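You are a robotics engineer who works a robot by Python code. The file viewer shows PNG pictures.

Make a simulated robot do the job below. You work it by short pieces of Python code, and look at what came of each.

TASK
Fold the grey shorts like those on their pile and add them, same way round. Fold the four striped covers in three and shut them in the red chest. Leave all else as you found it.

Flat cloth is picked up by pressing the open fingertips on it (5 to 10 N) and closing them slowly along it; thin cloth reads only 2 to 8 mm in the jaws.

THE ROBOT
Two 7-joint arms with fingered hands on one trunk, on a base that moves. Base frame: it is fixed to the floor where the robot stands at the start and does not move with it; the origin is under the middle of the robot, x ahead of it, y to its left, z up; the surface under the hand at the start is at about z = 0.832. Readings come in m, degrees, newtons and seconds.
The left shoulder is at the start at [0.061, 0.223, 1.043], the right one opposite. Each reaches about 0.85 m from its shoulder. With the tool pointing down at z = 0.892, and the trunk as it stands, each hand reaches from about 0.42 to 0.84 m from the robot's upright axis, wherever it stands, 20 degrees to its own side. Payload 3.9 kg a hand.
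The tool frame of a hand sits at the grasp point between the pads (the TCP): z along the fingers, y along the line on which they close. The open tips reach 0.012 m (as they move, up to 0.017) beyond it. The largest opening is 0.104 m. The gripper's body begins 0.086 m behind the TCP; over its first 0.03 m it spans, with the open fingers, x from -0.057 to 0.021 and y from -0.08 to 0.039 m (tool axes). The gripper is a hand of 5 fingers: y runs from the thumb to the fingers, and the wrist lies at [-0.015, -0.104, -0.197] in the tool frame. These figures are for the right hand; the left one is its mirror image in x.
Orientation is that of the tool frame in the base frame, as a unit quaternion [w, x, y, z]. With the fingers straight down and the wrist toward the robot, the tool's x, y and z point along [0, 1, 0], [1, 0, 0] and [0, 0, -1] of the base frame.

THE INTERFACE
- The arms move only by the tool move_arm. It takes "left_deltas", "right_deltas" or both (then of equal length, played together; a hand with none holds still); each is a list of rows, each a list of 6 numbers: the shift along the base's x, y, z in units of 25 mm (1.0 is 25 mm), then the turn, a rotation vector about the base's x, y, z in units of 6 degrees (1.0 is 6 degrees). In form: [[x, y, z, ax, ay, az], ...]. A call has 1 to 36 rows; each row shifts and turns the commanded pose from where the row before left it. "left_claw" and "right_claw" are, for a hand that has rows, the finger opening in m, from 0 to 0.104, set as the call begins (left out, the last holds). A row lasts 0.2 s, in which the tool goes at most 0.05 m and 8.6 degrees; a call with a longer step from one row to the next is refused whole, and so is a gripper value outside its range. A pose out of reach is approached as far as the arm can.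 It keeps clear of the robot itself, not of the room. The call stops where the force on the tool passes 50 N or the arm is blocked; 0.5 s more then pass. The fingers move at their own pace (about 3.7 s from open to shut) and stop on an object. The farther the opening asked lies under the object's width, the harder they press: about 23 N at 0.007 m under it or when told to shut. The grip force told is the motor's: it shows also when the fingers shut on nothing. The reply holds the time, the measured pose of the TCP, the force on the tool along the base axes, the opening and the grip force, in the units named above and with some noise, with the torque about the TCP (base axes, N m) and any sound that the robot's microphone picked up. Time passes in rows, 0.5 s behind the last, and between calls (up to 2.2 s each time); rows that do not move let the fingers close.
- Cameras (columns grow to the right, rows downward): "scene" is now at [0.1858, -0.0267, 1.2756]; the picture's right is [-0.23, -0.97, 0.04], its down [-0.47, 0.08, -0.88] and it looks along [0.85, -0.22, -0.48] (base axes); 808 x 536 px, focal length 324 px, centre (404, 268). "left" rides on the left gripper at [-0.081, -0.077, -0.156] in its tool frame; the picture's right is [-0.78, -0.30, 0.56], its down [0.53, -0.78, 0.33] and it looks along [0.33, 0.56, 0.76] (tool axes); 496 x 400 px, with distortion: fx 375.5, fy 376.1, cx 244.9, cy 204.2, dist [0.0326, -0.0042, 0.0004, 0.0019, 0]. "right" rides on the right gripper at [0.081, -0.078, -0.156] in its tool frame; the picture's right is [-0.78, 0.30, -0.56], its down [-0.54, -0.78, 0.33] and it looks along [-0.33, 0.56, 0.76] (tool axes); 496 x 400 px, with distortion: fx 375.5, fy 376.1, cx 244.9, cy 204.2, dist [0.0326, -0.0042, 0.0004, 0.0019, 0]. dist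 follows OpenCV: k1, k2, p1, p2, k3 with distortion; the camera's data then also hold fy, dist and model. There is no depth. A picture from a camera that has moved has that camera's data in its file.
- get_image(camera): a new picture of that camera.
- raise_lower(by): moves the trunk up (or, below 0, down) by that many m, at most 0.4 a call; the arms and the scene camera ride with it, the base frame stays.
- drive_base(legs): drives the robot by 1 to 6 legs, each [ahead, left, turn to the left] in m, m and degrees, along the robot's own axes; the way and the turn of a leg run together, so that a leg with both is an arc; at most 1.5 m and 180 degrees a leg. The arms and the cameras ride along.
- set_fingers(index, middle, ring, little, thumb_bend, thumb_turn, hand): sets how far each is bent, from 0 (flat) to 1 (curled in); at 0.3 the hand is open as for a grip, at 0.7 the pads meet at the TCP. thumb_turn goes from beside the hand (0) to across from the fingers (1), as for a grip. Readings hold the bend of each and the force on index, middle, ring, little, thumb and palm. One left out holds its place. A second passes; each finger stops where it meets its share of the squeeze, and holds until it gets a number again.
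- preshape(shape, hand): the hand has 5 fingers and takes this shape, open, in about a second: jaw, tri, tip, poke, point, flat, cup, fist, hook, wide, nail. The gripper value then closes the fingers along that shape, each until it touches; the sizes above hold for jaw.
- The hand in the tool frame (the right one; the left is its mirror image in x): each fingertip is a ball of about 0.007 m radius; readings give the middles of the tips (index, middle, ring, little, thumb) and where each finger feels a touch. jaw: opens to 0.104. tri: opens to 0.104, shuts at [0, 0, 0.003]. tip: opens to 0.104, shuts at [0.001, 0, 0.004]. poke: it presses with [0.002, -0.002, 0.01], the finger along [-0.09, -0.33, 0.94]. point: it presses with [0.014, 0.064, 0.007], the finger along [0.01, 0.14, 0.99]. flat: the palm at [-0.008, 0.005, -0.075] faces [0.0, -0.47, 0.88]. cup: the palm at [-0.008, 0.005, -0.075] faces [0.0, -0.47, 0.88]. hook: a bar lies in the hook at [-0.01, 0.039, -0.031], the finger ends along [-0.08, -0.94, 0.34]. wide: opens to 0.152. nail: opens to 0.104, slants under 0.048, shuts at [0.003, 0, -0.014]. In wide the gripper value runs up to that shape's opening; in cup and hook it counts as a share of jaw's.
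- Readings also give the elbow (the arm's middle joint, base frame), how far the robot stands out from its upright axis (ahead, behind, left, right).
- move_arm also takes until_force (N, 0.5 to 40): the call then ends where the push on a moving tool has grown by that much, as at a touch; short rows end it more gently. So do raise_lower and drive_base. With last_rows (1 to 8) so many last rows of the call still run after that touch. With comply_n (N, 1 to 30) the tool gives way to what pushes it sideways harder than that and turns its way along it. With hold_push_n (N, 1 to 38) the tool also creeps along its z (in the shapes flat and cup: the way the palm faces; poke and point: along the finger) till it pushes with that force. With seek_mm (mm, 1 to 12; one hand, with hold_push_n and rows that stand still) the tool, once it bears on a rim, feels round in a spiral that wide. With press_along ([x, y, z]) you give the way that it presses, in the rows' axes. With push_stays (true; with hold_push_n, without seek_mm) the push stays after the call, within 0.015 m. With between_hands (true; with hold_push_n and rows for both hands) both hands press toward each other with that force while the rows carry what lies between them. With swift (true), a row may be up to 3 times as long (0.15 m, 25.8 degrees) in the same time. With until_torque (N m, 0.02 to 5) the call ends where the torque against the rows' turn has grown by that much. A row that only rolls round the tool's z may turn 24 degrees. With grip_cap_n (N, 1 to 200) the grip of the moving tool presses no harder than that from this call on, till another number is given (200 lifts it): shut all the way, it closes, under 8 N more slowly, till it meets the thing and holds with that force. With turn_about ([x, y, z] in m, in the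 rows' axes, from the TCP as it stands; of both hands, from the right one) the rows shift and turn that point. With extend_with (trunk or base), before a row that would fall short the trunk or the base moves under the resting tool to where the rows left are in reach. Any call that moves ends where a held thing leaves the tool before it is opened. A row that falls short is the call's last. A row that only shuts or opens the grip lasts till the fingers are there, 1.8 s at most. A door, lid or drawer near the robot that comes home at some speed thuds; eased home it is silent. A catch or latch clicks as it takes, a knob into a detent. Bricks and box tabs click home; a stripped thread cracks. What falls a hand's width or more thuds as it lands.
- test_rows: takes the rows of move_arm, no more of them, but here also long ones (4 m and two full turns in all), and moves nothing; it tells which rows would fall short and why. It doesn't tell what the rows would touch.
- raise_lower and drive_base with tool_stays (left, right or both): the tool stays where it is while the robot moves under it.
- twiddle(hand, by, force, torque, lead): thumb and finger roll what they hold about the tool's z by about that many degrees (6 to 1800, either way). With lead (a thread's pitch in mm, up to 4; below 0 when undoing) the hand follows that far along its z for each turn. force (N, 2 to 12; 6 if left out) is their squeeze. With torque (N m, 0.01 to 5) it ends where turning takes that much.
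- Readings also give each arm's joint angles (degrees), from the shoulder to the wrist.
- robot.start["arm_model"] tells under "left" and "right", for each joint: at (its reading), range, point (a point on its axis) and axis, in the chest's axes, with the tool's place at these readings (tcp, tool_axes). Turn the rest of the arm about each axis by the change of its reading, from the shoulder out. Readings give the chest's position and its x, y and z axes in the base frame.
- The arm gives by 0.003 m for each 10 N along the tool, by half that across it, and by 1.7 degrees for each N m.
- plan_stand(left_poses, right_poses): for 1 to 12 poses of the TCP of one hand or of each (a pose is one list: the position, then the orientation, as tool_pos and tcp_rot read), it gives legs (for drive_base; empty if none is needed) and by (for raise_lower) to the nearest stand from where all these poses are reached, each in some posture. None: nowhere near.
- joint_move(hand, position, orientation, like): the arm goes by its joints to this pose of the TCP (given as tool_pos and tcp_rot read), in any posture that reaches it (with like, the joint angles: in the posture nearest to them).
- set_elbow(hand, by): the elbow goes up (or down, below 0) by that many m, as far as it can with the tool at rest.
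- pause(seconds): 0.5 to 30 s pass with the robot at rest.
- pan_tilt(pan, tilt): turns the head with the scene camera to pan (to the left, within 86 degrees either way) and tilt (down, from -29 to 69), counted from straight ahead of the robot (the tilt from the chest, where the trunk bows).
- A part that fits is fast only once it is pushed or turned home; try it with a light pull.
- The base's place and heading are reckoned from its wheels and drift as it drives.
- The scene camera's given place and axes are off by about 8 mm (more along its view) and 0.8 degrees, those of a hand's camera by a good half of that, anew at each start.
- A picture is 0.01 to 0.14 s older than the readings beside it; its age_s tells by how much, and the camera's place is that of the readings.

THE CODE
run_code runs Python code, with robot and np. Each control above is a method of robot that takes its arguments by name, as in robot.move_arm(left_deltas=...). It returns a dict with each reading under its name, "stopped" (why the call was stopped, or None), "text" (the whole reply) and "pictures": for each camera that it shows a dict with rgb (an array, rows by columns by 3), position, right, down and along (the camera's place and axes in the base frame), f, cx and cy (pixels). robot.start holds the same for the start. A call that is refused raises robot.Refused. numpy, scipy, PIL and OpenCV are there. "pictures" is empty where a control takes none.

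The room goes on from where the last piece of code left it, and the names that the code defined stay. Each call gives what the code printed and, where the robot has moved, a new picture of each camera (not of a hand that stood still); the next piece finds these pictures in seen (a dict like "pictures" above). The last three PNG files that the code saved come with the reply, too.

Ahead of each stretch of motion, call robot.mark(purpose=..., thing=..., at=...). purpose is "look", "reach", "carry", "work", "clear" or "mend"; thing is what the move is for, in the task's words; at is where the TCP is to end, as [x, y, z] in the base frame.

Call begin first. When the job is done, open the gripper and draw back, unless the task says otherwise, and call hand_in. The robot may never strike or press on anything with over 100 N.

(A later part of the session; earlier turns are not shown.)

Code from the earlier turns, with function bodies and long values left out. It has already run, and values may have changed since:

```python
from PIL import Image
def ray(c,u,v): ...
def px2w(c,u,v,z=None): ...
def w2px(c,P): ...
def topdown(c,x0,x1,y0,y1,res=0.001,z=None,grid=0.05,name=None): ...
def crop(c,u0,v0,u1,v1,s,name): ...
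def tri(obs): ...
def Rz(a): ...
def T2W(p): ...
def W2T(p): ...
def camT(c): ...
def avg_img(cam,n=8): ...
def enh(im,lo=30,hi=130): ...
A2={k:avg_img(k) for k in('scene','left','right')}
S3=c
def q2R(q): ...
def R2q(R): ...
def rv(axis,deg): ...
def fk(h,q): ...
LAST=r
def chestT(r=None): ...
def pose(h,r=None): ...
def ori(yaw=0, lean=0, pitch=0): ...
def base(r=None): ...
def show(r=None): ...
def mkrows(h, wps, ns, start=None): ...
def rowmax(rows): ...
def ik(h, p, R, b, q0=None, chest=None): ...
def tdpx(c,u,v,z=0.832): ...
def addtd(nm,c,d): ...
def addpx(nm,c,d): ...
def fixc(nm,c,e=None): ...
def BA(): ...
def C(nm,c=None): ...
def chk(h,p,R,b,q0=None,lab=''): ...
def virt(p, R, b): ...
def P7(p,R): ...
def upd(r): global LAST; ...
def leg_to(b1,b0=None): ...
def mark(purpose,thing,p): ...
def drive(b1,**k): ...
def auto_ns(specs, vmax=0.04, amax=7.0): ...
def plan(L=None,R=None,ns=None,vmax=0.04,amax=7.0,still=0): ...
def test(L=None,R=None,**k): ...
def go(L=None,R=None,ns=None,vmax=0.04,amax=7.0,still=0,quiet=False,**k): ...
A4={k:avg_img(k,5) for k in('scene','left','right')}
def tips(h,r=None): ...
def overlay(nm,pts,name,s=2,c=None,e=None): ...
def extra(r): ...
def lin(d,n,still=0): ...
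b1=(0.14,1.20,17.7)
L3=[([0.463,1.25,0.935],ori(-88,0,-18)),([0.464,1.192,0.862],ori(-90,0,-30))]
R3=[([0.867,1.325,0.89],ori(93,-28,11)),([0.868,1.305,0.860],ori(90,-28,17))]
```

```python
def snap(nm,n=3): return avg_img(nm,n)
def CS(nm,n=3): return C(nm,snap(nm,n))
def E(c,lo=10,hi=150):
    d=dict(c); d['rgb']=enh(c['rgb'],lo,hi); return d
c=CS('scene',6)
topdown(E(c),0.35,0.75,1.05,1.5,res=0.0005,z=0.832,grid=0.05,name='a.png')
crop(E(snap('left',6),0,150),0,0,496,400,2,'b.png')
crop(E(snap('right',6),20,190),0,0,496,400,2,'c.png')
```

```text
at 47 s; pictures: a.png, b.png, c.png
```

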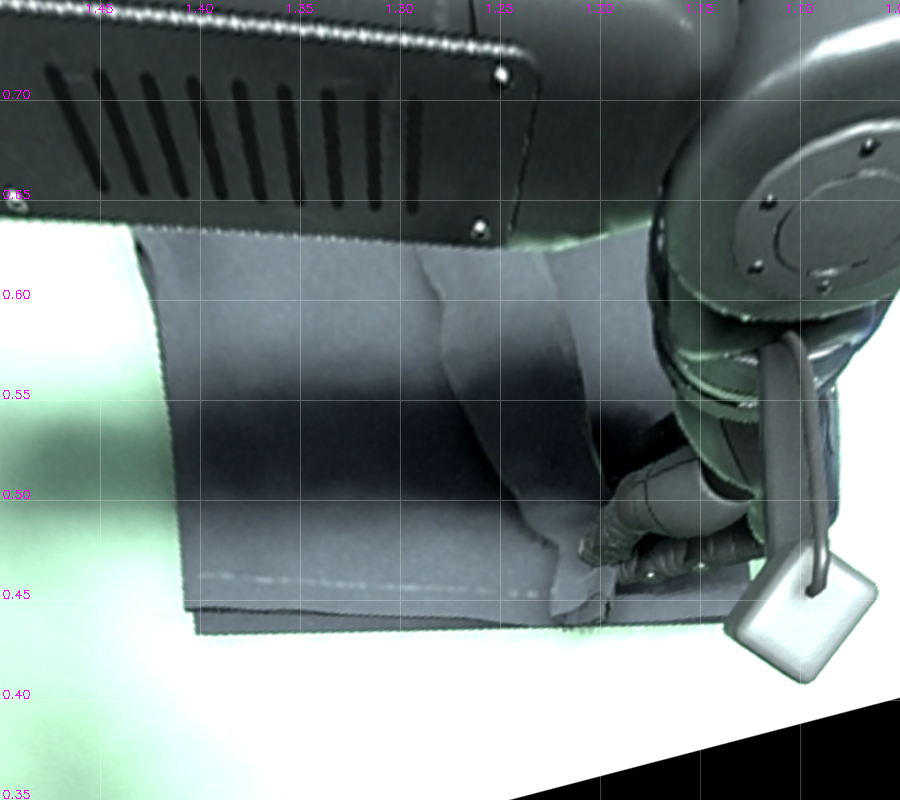

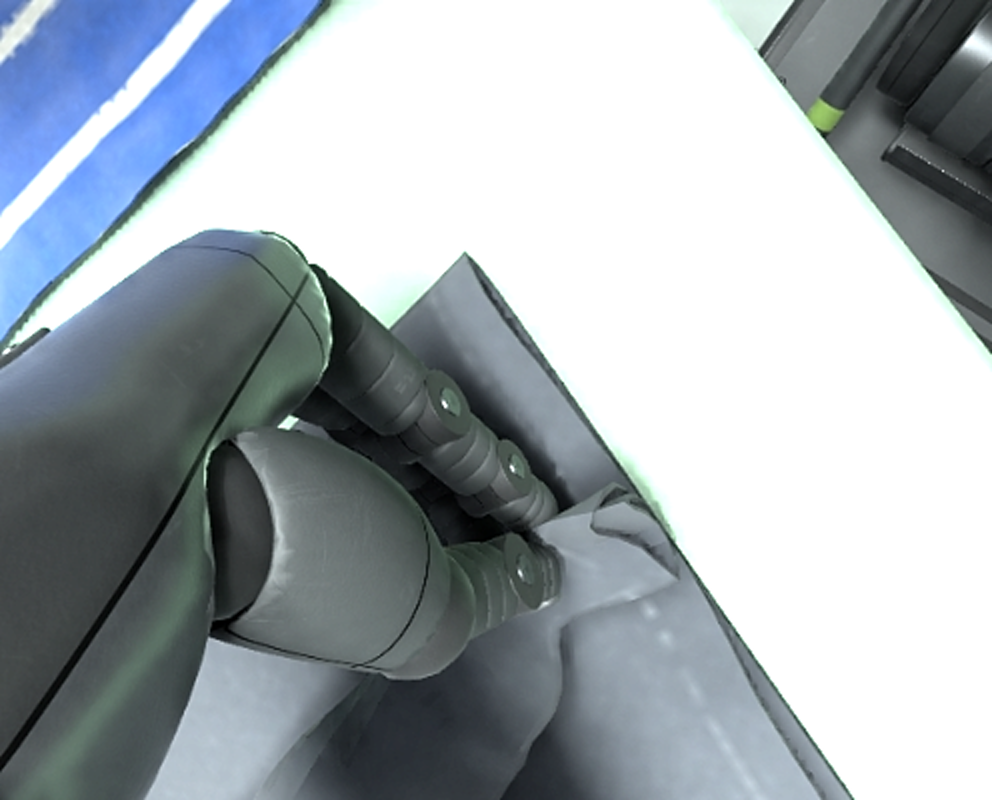

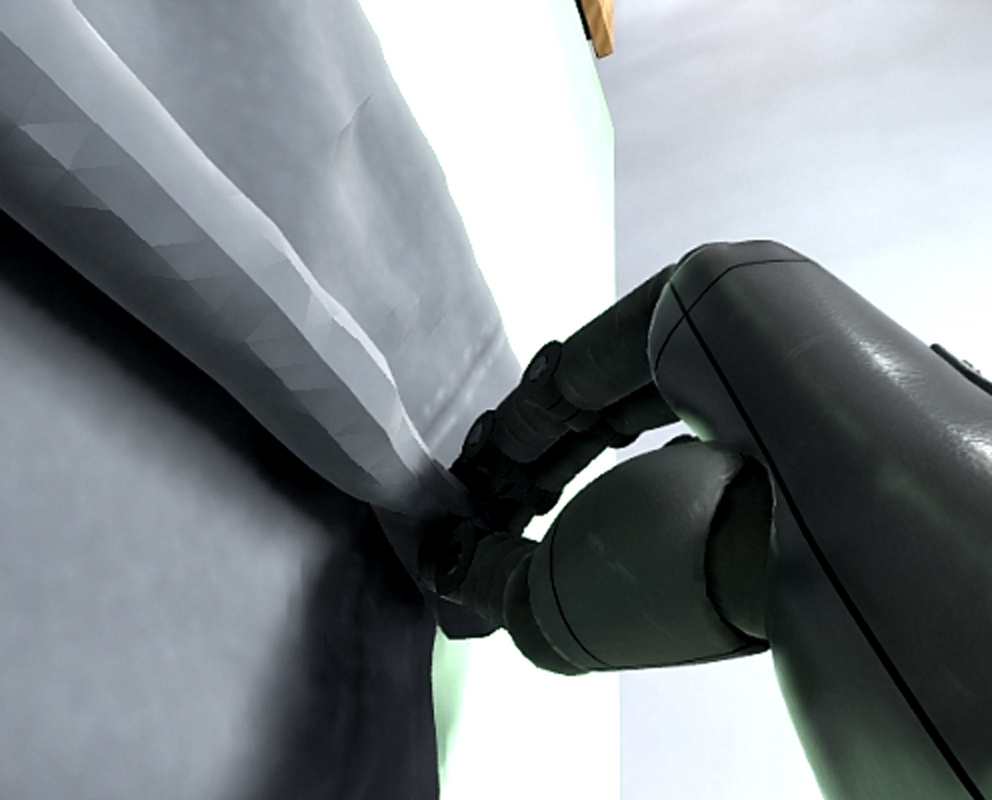

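```python
mark('clear','grey shorts',[0.464,1.17,0.91])
pl,Rl=pose('left'); pr,Rr=pose('right')
go(L=[(pl+[0,-0.003,0.002],Rl),(pl+[0,-0.025,0.055],Rl)],R=[(pr+[0,-0.003,0.002],Rr),(pr+[-0.005,-0.025,0.055],Rr)],ns=[6,4],left_claw=0.04,right_claw=0.04)
```

```text
t 50.2 stopped None base [ 0.146  1.196 18.8  ]
  left [0.4637 1.1672 0.9176] y [-0.   -0.87 -0.5 ] z [ 0.    0.5  -0.87] F [ 0.1 -0.5 -0.1] w 0.0416 gf 0.0 ff [0.0, 0.0, 0.0, 0.1, 0.0, 0.0] elb [0.44 1.46 1.15] q [118.5, -8.2, -86.7, 97.7, 108.1, -81.1, -2.6]
  right [0.8628 1.2811 0.915 ] y [-0.14  0.96  0.26] z [ 0.45  0.29 -0.84] F [-0.3  0.2 -0.1] w 0.0406 gf 0.1 ff [0.1, 0.1, 0.0, 0.0, 0.0, 0.0] elb [0.59 0.91 1.01] q [91.0, 37.8, -69.3, 70.6, 103.9, -47.8, -63.7]
  >> ["left joints allow a turn about the tool's z of: [60.0, -60.0]", "right joints allow a turn about the tool's z of: [20.0, -70.0]"]
at 50 s; pictures: scene, right, left
```

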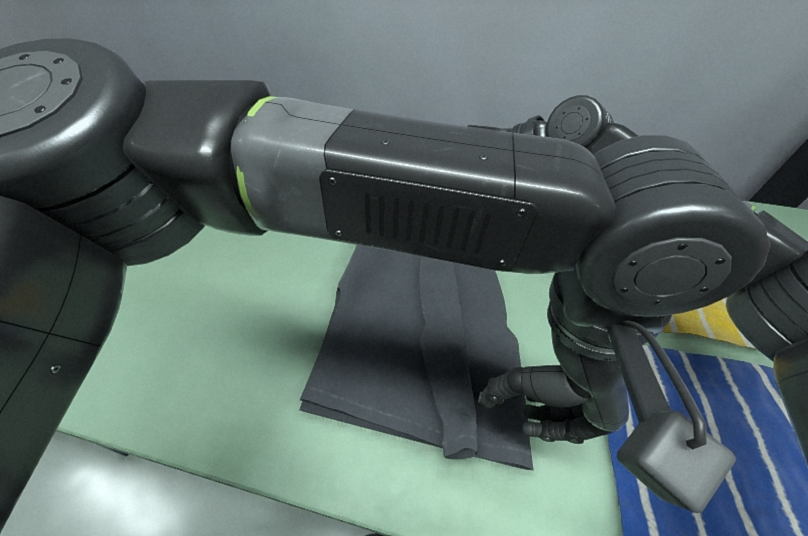

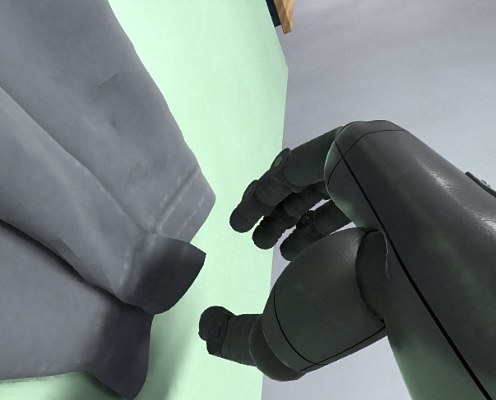

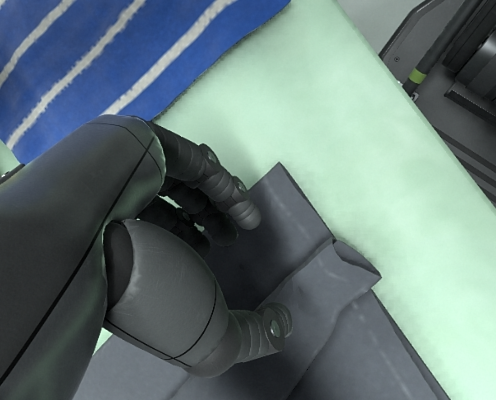

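```python
A5={k:snap(k,6) for k in('scene','left','right')}
crop(E(A5['scene'],10,130),280,230,560,490,4,'a.png')
crop(E(A5['left'],10,150),200,140,470,400,4,'b.png')
topdown(E(C('right',A5['right']),30,190),0.65,1.0,1.15,1.55,res=0.0004,z=0.84,grid=0.025,name='c.png')
# pile height
for n,o in dict(wl=[(C('scene',A2['scene']),231,207),(C('scene',A4['scene']),77,223)],wr=[(C('scene',A2['scene']),309,201.5),(C('scene',A4['scene']),184,211)],
   leg1=[(C('scene',A2['scene']),348.5,214.5),(C('scene',A4['scene']),232.5,227),(C('left',A2['left']),224.5,243)],
   leg2=[(C('scene',A2['scene']),356.5,218.5),(C('scene',A4['scene']),243,232),(C('left',A2['left']),233.5,240.5)],
   leg3=[(C('scene',A2['scene']),361,226.5),(C('scene',A4['scene']),250,241.5),(C('left',A2['left']),242.5,243.5)],
   nr=[(C('scene',A2['scene']),339.5,272.5),(C('scene',A4['scene']),211,311),(C('left',A2['left']),269.5,313),(C('scene',S3),240,58)],
   nl=[(C('scene',A2['scene']),190.5,282),(C('scene',S3),43,93)]).items(): print(n,tri(o))
```

```text
wl (array([0.75176683, 2.15090019, 0.8520586 ]), [array([0.1, 0.1]), array([-0.1, -0.1])])
wr (array([0.80654167, 1.97739876, 0.8509682 ]), [array([-0. , -0.1]), array([0.1, 0.2])])
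leg1 (array([0.77640485, 1.86852106, 0.8444313 ]), [array([-0.1, -0. ]), array([ 0.7, -0.1]), array([-0.2,  0.4])])
leg2 (array([0.772855  , 1.8490134 , 0.83737533]), [array([-0. ,  0.2]), array([ 0.8, -0.4]), array([-0.3,  0.5])])
leg3 (array([0.76197842, 1.8364891 , 0.823962  ]), [array([0. , 0.2]), array([ 0.2, -0.4]), array([-0.1,  0.2])])
nr (array([0.58842058, 1.82179576, 0.84324724]), [array([0.2, 0.1]), array([-1.1, -1.9]), array([0.1, 0.5]), array([1.5, 1.6])])
nl (array([0.49369084, 2.05034546, 0.87259298]), [array([-0.,  0.]), array([ 0.1, -0. ])])
at 50 s; pictures: a.png, b.png, c.png
```

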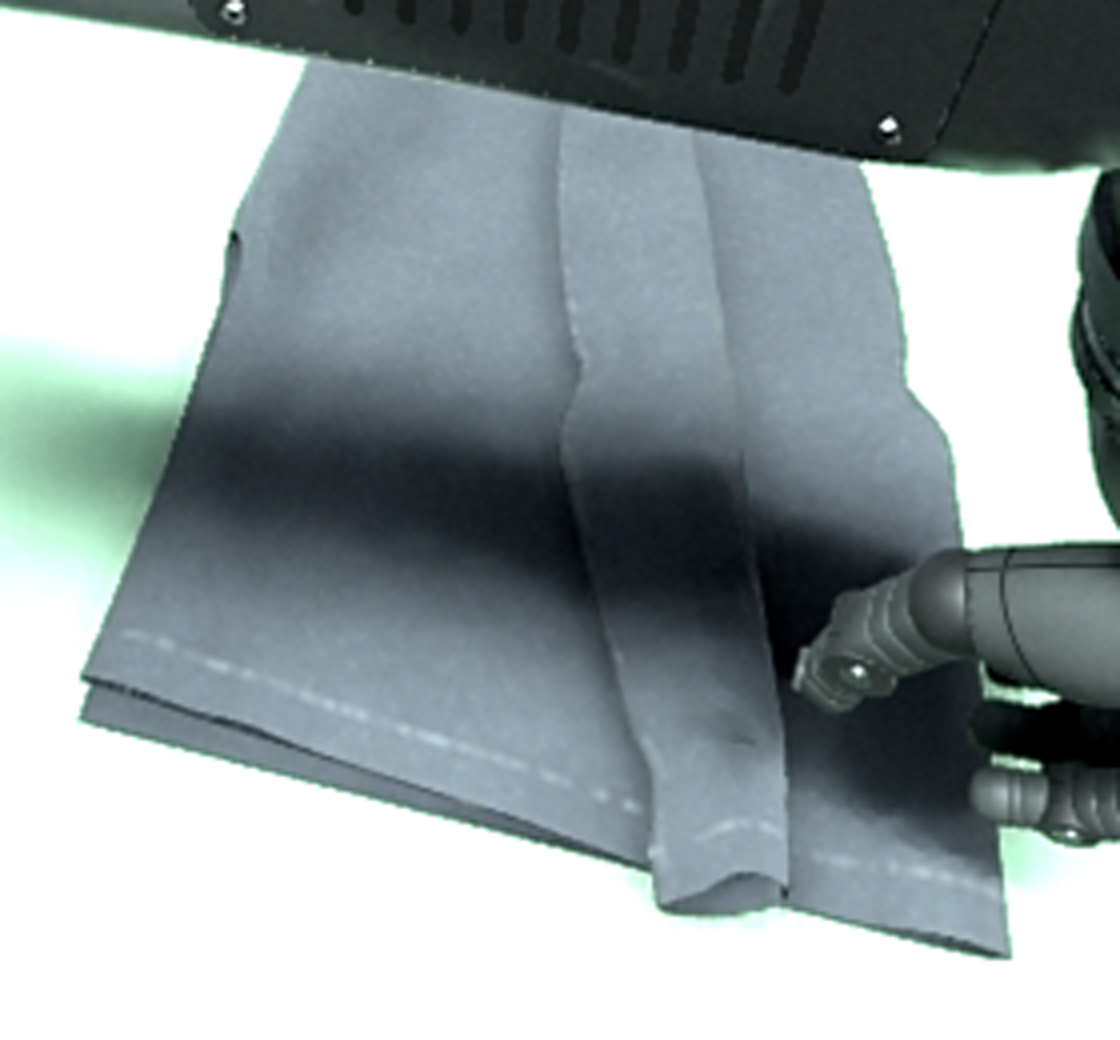

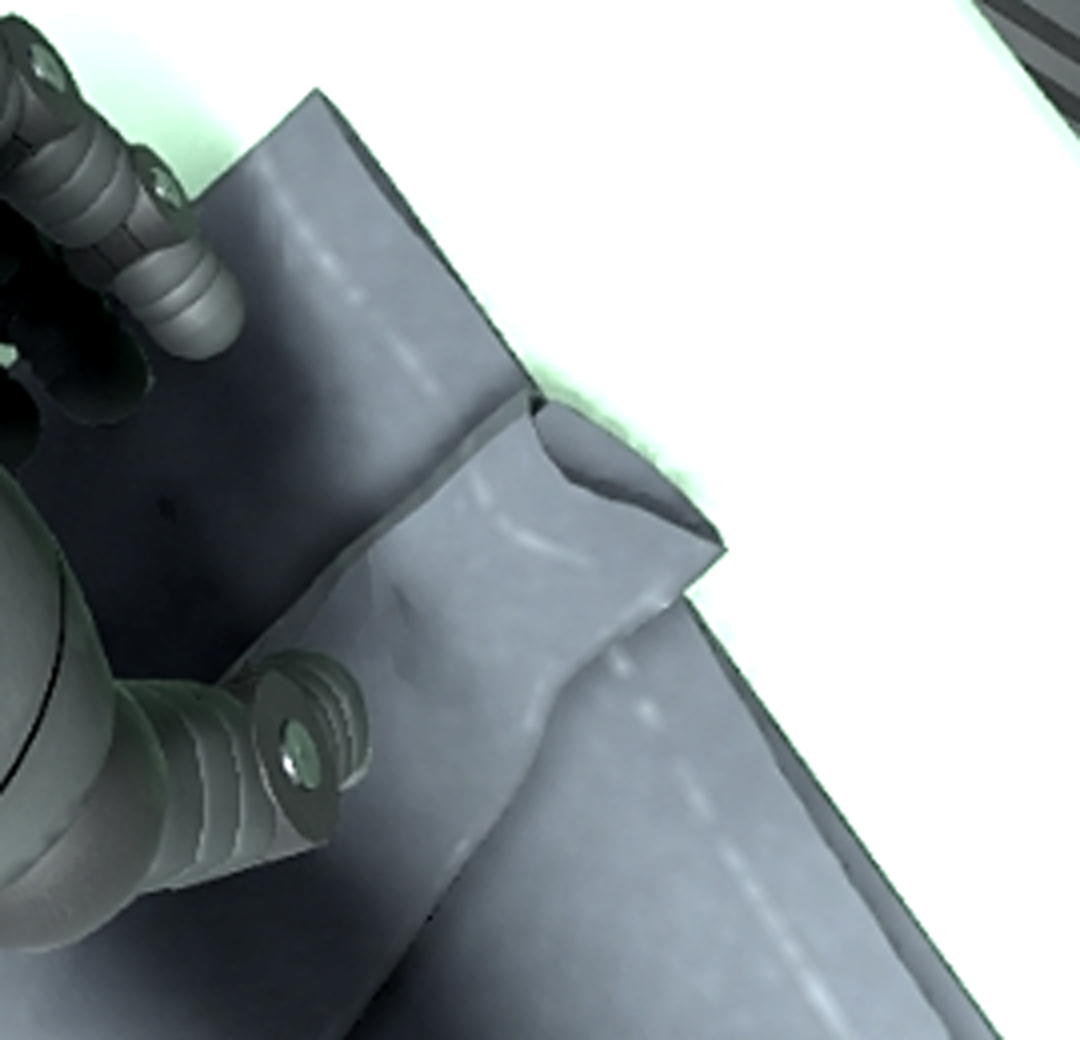

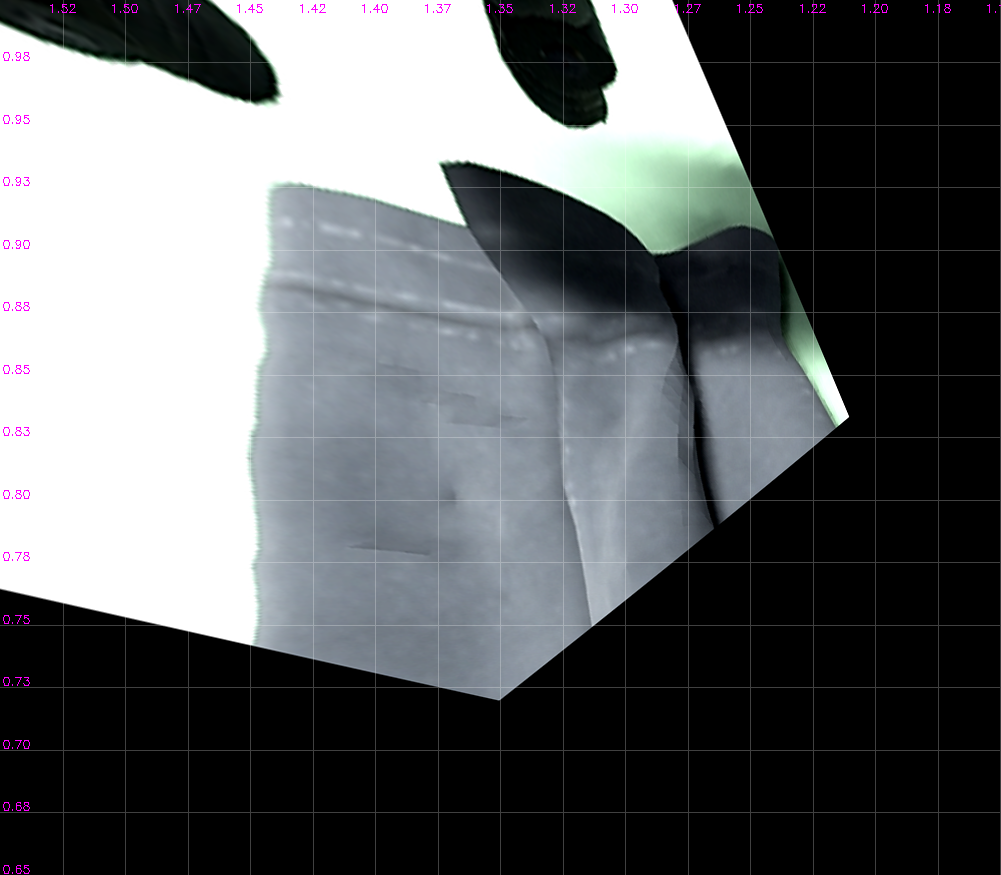

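```python
def tcp_for(h,R,idx,P,ft=None):
    ft=np.array(LAST[h+'_fingertips'] if ft is None else ft); return np.asarray(P,float)-R@ft[idx]
Rl=ori(-90,0,-24); Rr=ori(90,-20,17)
print(np.round((np.array(LAST['left_fingertips'])@Rl.T),4)); print(np.round((np.array(LAST['right_fingertips'])@Rr.T),4))
zc=0.8365
Ls=[(tcp_for('left',Rl,1,P),Rl) for P in ([0.525,1.255,0.872],[0.525,1.252,zc],[0.525,1.17,zc])]
Rs=[(tcp_for('right',Rr,4,P),Rr) for P in ([0.80,1.315,0.875],[0.80,1.312,zc],[0.795,1.235,zc])]
Le=[(tcp_for('left',Rl,1,[0.525,1.12,zc+0.003]),Rl)]; Re=[(tcp_for('right',Rr,4,[0.79,1.19,zc+0.003]),Rr)]
test(L=Ls+Le,R=Rs+Re,ns=[5,4,7,4])
mark('mend','grey shorts',Ls[-1][0])
go(L=Ls,R=Rs,ns=[5,4,7])
```

```text
[[-0.0058 -0.0232 -0.014 ]
 [ 0.011  -0.0227 -0.0144]
 [ 0.0271 -0.0252 -0.0114]
 [ 0.0417 -0.0315 -0.0015]
 [-0.0002  0.0269  0.0089]]
[[-0.0068  0.0263  0.002 ]
 [ 0.008   0.0269  0.0078]
 [ 0.0233  0.0264  0.0178]
 [ 0.0338  0.0245  0.0332]
 [ 0.0032 -0.026  -0.0097]]
TEST every row is in reach
left fingertips at the last pose, as now bent (base frame): [[0.89, 0.848, 0.839], [0.906, 0.842, 0.839], [0.921, 0.833, 0.842], [0.932, 0.823, 0.853], [0.914, 0.892, 0.862]]
right fingertips at the last pose, as now bent (base frame): [[1.188, 0.86, 0.851], [1.203, 0.854, 0.857], [1.216, 0.848, 0.867], [1.225, 0.842, 0.883], [1.178, 0.807, 0.839]]
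t 53.9 stopped None base [ 0.146  1.196 18.8  ]
  left [0.513  1.1928 0.8512] y [ 0.   -0.91 -0.41] z [-0.    0.41 -0.91] F [0.5 0.  0.7] w 0.0398 gf 0.0 ff [0.0, 0.0, 0.1, 0.0, 0.0, 0.0] elb [0.45 1.5  1.09] q [108.3, -1.9, -92.1, 96.3, 100.3, -74.1, -11.2]
  right [0.7916 1.2604 0.8462] y [-0.1   0.96  0.28] z [ 0.33  0.29 -0.9 ] F [-0.1  0.1  0.1] w 0.0402 gf 0.1 ff [0.0, 0.1, 0.1, 0.1, 0.1, 0.0] elb [0.56 0.86 0.98] q [82.7, 46.7, -71.2, 86.8, 102.2, -42.8, -54.0]
  >> ["left joints allow a turn about the tool's z of: [70.0, -90.0]", "right joints allow a turn about the tool's z of: [20.0, -140.0]"]
at 54 s; pictures: scene, right, left
```

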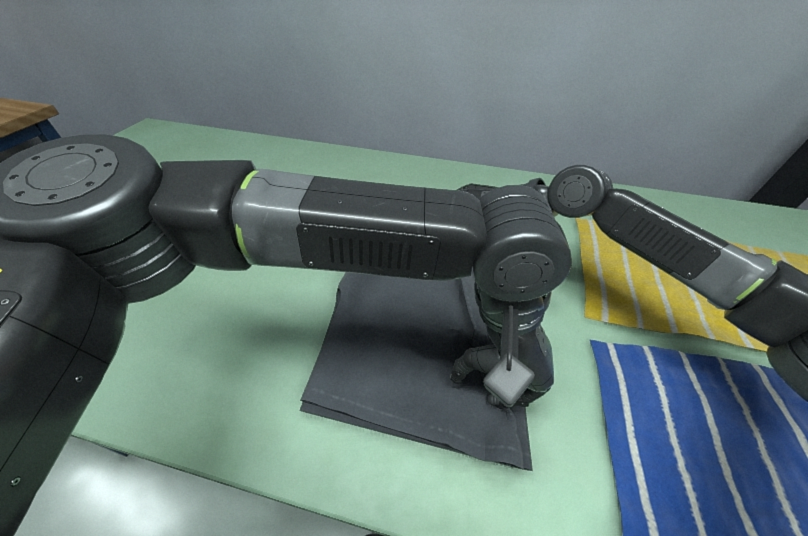

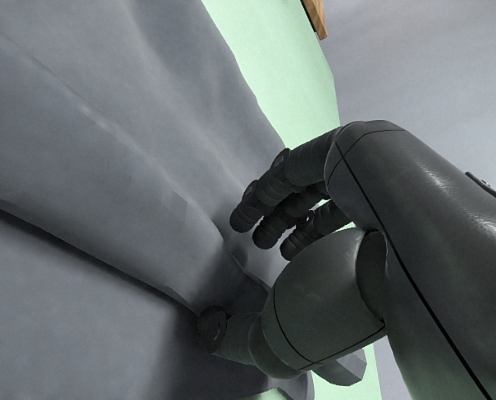

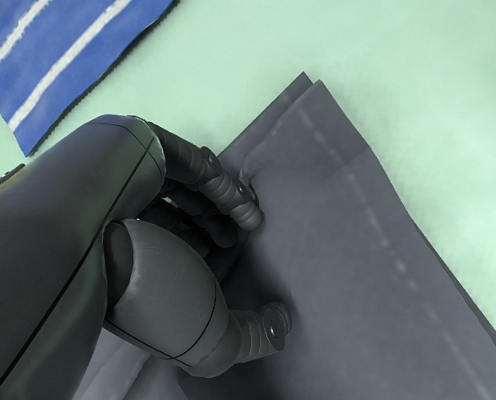

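```python
Le=[(tcp_for('left',Rl,1,[0.525,1.125,zc+0.002]),Rl),([0.515,1.14,0.93],ori(-85,0,-18))]
Re=[(tcp_for('right',Rr,4,[0.79,1.185,zc+0.002]),Rr),([0.77,1.19,0.93],ori(85,-20,12))]
test(L=Le,R=Re,ns=[4,4])
go(L=Le,R=Re,ns=[4,4])
```

```text
TEST every row is in reach
left fingertips at the last pose, as now bent (base frame): [[0.892, 0.842, 0.917], [0.909, 0.837, 0.917], [0.924, 0.83, 0.921], [0.936, 0.822, 0.932], [0.913, 0.89, 0.935]]
right fingertips at the last pose, as now bent (base frame): [[1.167, 0.842, 0.93], [1.181, 0.835, 0.935], [1.194, 0.828, 0.945], [1.202, 0.823, 0.961], [1.149, 0.79, 0.922]]
t 56.6 stopped None base [ 0.146  1.196 18.8  ]
  left [0.5152 1.1399 0.9299] y [ 0.08 -0.95 -0.31] z [-0.03  0.3  -0.95] F [ 0.4 -0.1  0.2] w 0.0418 gf 0.1 ff [0.0, 0.1, 0.1, 0.1, 0.0, 0.1] elb [0.44 1.47 1.14] q [117.0, -6.3, -86.4, 89.8, 109.0, -72.5, -7.2]
  right [0.7698 1.1899 0.9303] y [0.02 0.98 0.2 ] z [ 0.35  0.18 -0.92] F [-0.2  0.1  0.5] w 0.0408 gf 0.1 ff [0.0, 0.0, 0.0, 0.0, 0.0, 0.1] elb [0.54 0.81 1.03] q [93.5, 57.8, -70.7, 98.8, 97.6, -52.8, -37.1]
  >> ["left joints allow a turn about the tool's z of: [60.0, -60.0]", "right joints allow a turn about the tool's z of: [180.0, -150.0]"]
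at 57 s; pictures: scene, right, left
```

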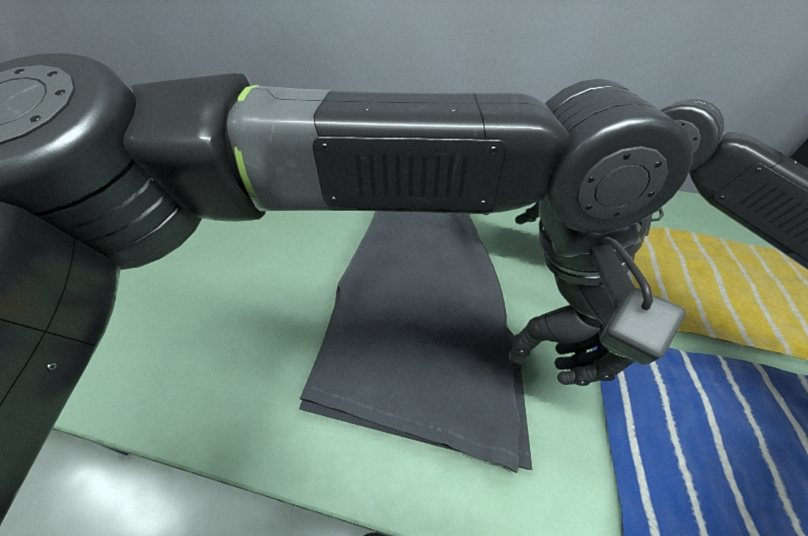

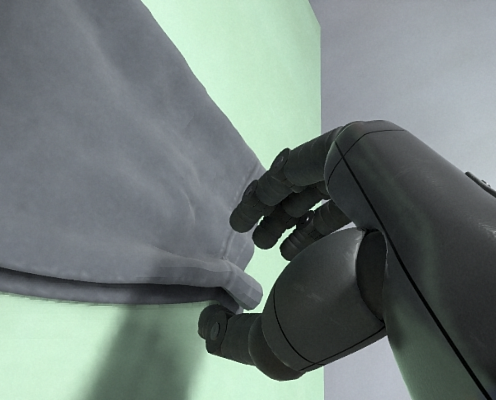

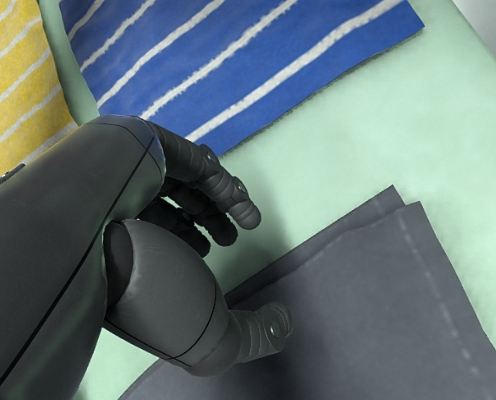

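```python
A6={k:snap(k,6) for k in('scene','left','right')}
crop(E(A6['right'],30,170),100,140,320,360,5,'a.png')
topdown(E(C('right',A6['right']),30,190),0.62,1.0,1.1,1.5,res=0.0004,z=0.832,grid=0.025,name='b.png')
topdown(E(C('scene',A6['scene'])),0.38,0.95,1.05,1.55,res=0.0006,z=0.83,grid=0.05,name='c.png')
```

```text
at 57 s; pictures: a.png, b.png, c.png
```

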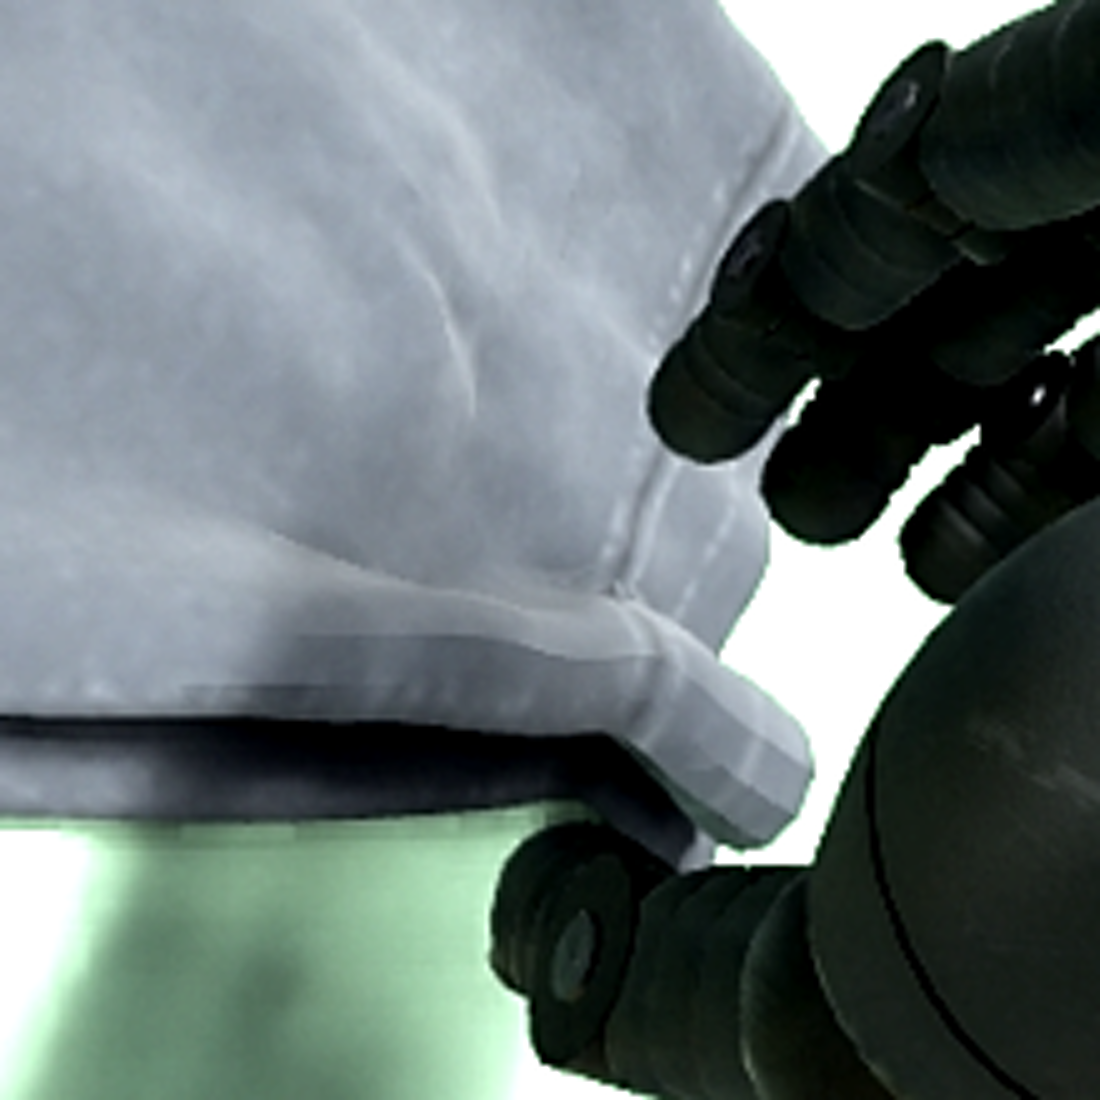

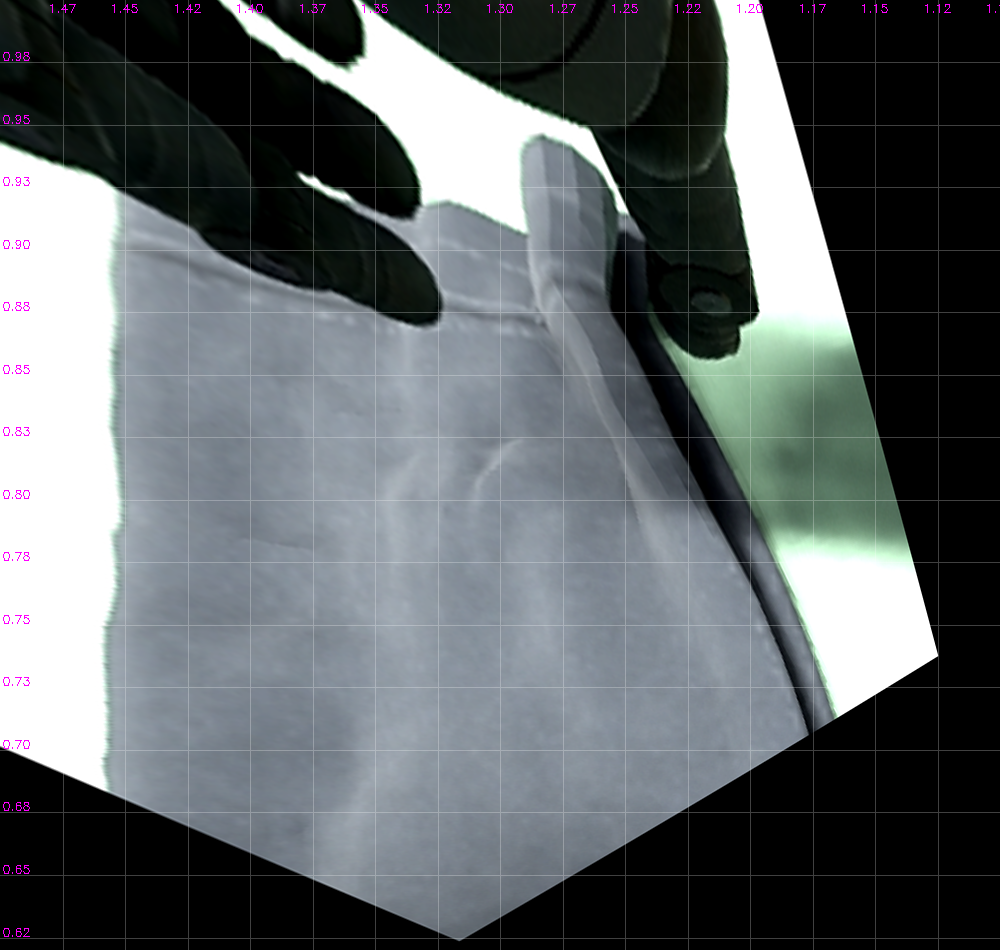

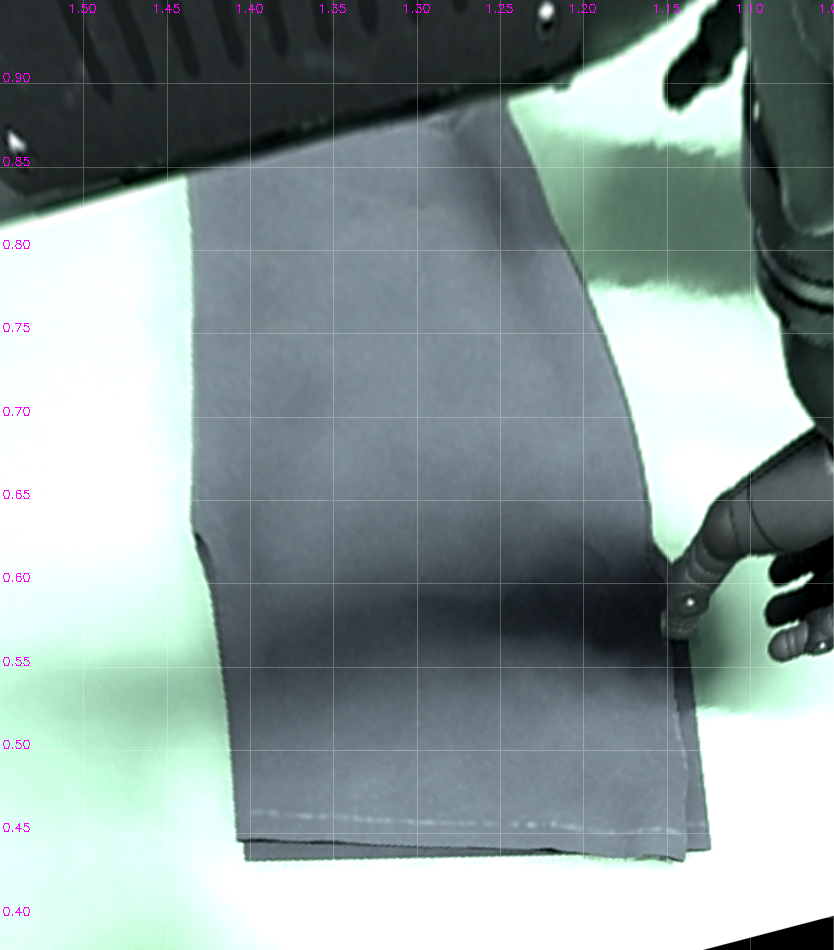

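```python
a=topdown(E(C('scene',A2['scene']),20,130),0.47,0.85,1.78,2.2,res=0.0006,z=0.849,grid=0.05)
b=topdown(E(C('scene',A4['scene']),20,130),0.47,0.85,1.78,2.2,res=0.0006,z=0.849,grid=0.05)
Image.fromarray(np.hstack([a,b])).save('a.png')
a=topdown(E(C('scene',S3),20,130),0.47,0.85,1.78,2.2,res=0.0006,z=0.849,grid=0.05)
b=topdown(E(C('left',A4['left']),30,150),0.47,0.85,1.78,2.2,res=0.0006,z=0.849,grid=0.05)
Image.fromarray(np.hstack([a,b])).save('b.png')
```

```text
at 57 s; pictures: a.png, b.png
```

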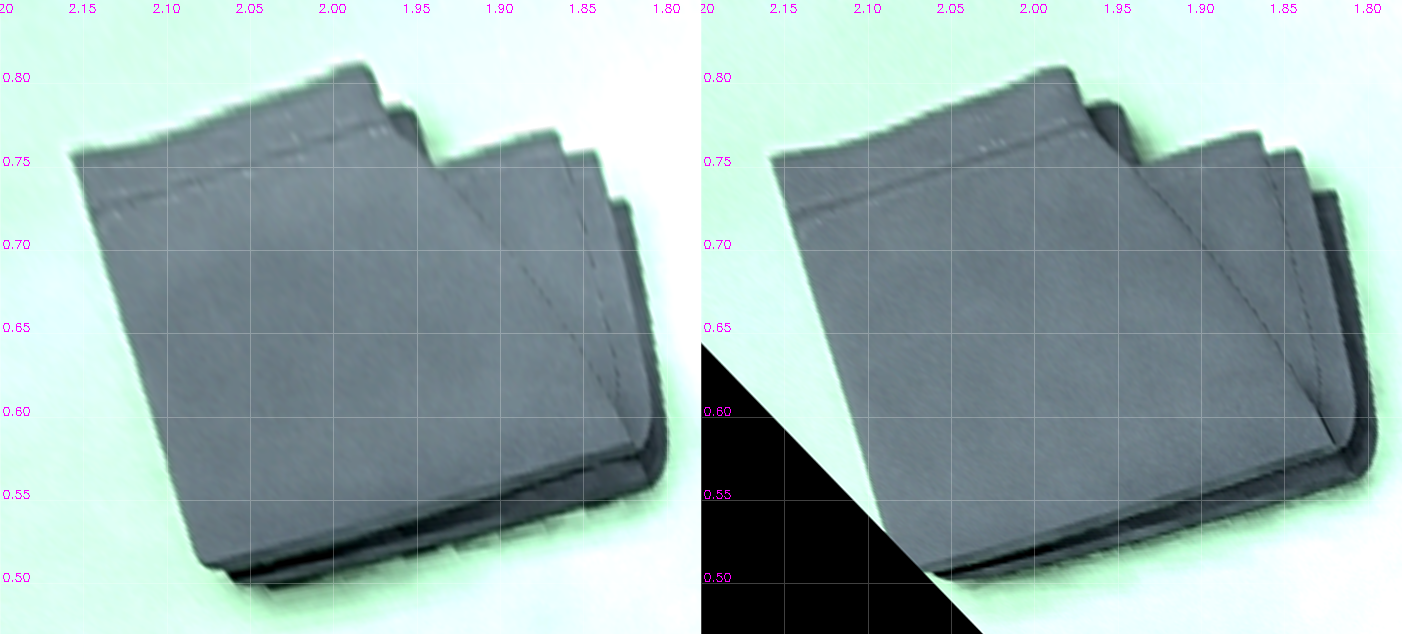

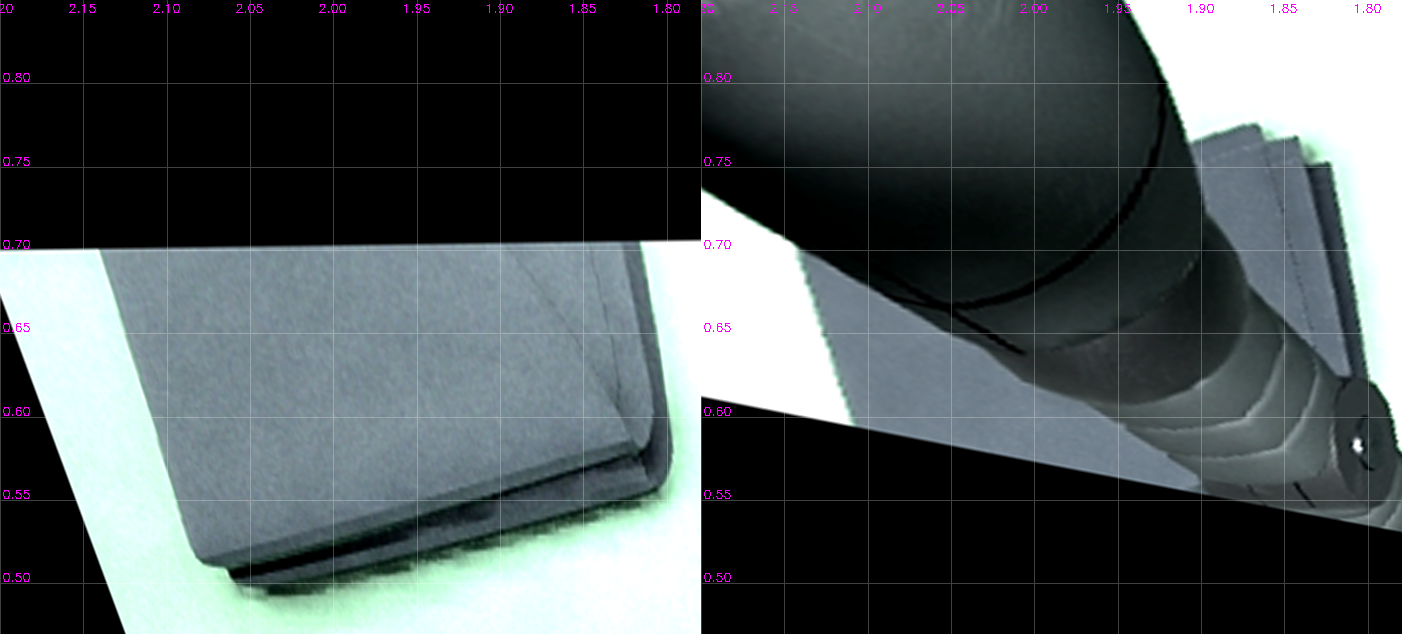

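```python
def pair(Pc,psi=0,phi=0,d=0.1065,yw=10,ln=7,dz=0):
    Q=Rz(np.radians(psi))@rv([0,1,0],-phi); Pc=np.asarray(Pc,float)
    return (Pc+Q@np.array([0,d,0]),Q@ori(-yw,-ln)),(Pc+Q@np.array([0,-d,0]),Q@ori(yw,ln))
def PW(lst):
    a=[pair(*x) if isinstance(x,tuple) else pair(**x) for x in lst]; return dict(L=[x[0] for x in a],R=[x[1] for x in a])
gl,gr=pair([0.65,1.2985,0.875])
Lw=[([0.56,1.37,0.95],ori(-50,-3,-5)),gl]; Rw=[([0.73,1.165,0.95],ori(50,-8,5)),gr]
up=PW([([0.65,1.2985,0.835],),([0.65,1.2985,1.0],0,5),([0.70,1.36,1.15],17,25)])
test(L=Lw+up['L'],R=Rw+up['R'])
mark('reach','grey shorts',gl[0])
go(L=Lw,R=Rw,left_claw=0.055,right_claw=0.055)
topdown(E(CS('scene')),0.38,1.0,1.05,1.55,res=0.0006,z=0.83,grid=0.05,name='a.png')
print(np.round(tips('left'),4)); print(np.round(tips('right'),4))
```

```text
TEST every row is in reach
left fingertips at the last pose, as now bent (base frame): [[1.192, 1.092, 1.158], [1.197, 1.108, 1.157], [1.201, 1.125, 1.16], [1.201, 1.14, 1.171], [1.145, 1.111, 1.135]]
right fingertips at the last pose, as now bent (base frame): [[1.175, 0.902, 1.158], [1.177, 0.885, 1.157], [1.178, 0.868, 1.161], [1.176, 0.852, 1.171], [1.125, 0.891, 1.136]]
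t 59.9 stopped None base [ 0.146  1.196 18.8  ]
  left [0.6503 1.4052 0.8747] y [ 0.99 -0.17  0.  ] z [-0.02 -0.12 -0.99] F [ 0.  -0.1 -0.2] w 0.0536 gf 0.0 ff [0.0, 0.1, 0.0, 0.0, 0.0, 0.0] elb [0.34 1.68 1.08] q [109.4, 35.0, -97.0, 103.8, 74.5, -54.9, 49.8]
  right [0.6498 1.1928 0.8756] y [ 0.98  0.18 -0.  ] z [-0.02  0.12 -0.99] F [0.3 0.1 0.2] w 0.054 gf 0.1 ff [0.0, 0.1, 0.0, 0.0, 0.1, 0.0] elb [0.56 0.83 1.04] q [97.4, 53.2, -80.8, 129.2, 56.9, -86.3, 85.9]
  >> ["left joints allow a turn about the tool's z of: [140.0, -170.0]", "right joints allow a turn about the tool's z of: [120.0, -240.0]"]
[[0.6832 1.3935 0.8711]
 [0.685  1.4094 0.8693]
 [0.6895 1.4265 0.8715]
 [0.6938 1.4425 0.8809]
 [0.6153 1.4108 0.8717]]
[[0.682  1.2049 0.8723]
 [0.6856 1.189  0.8706]
 [0.6893 1.1718 0.8733]
 [0.6935 1.1557 0.8825]
 [0.6141 1.1865 0.8723]]
at 60 s; pictures: scene, right, left, a.png
```

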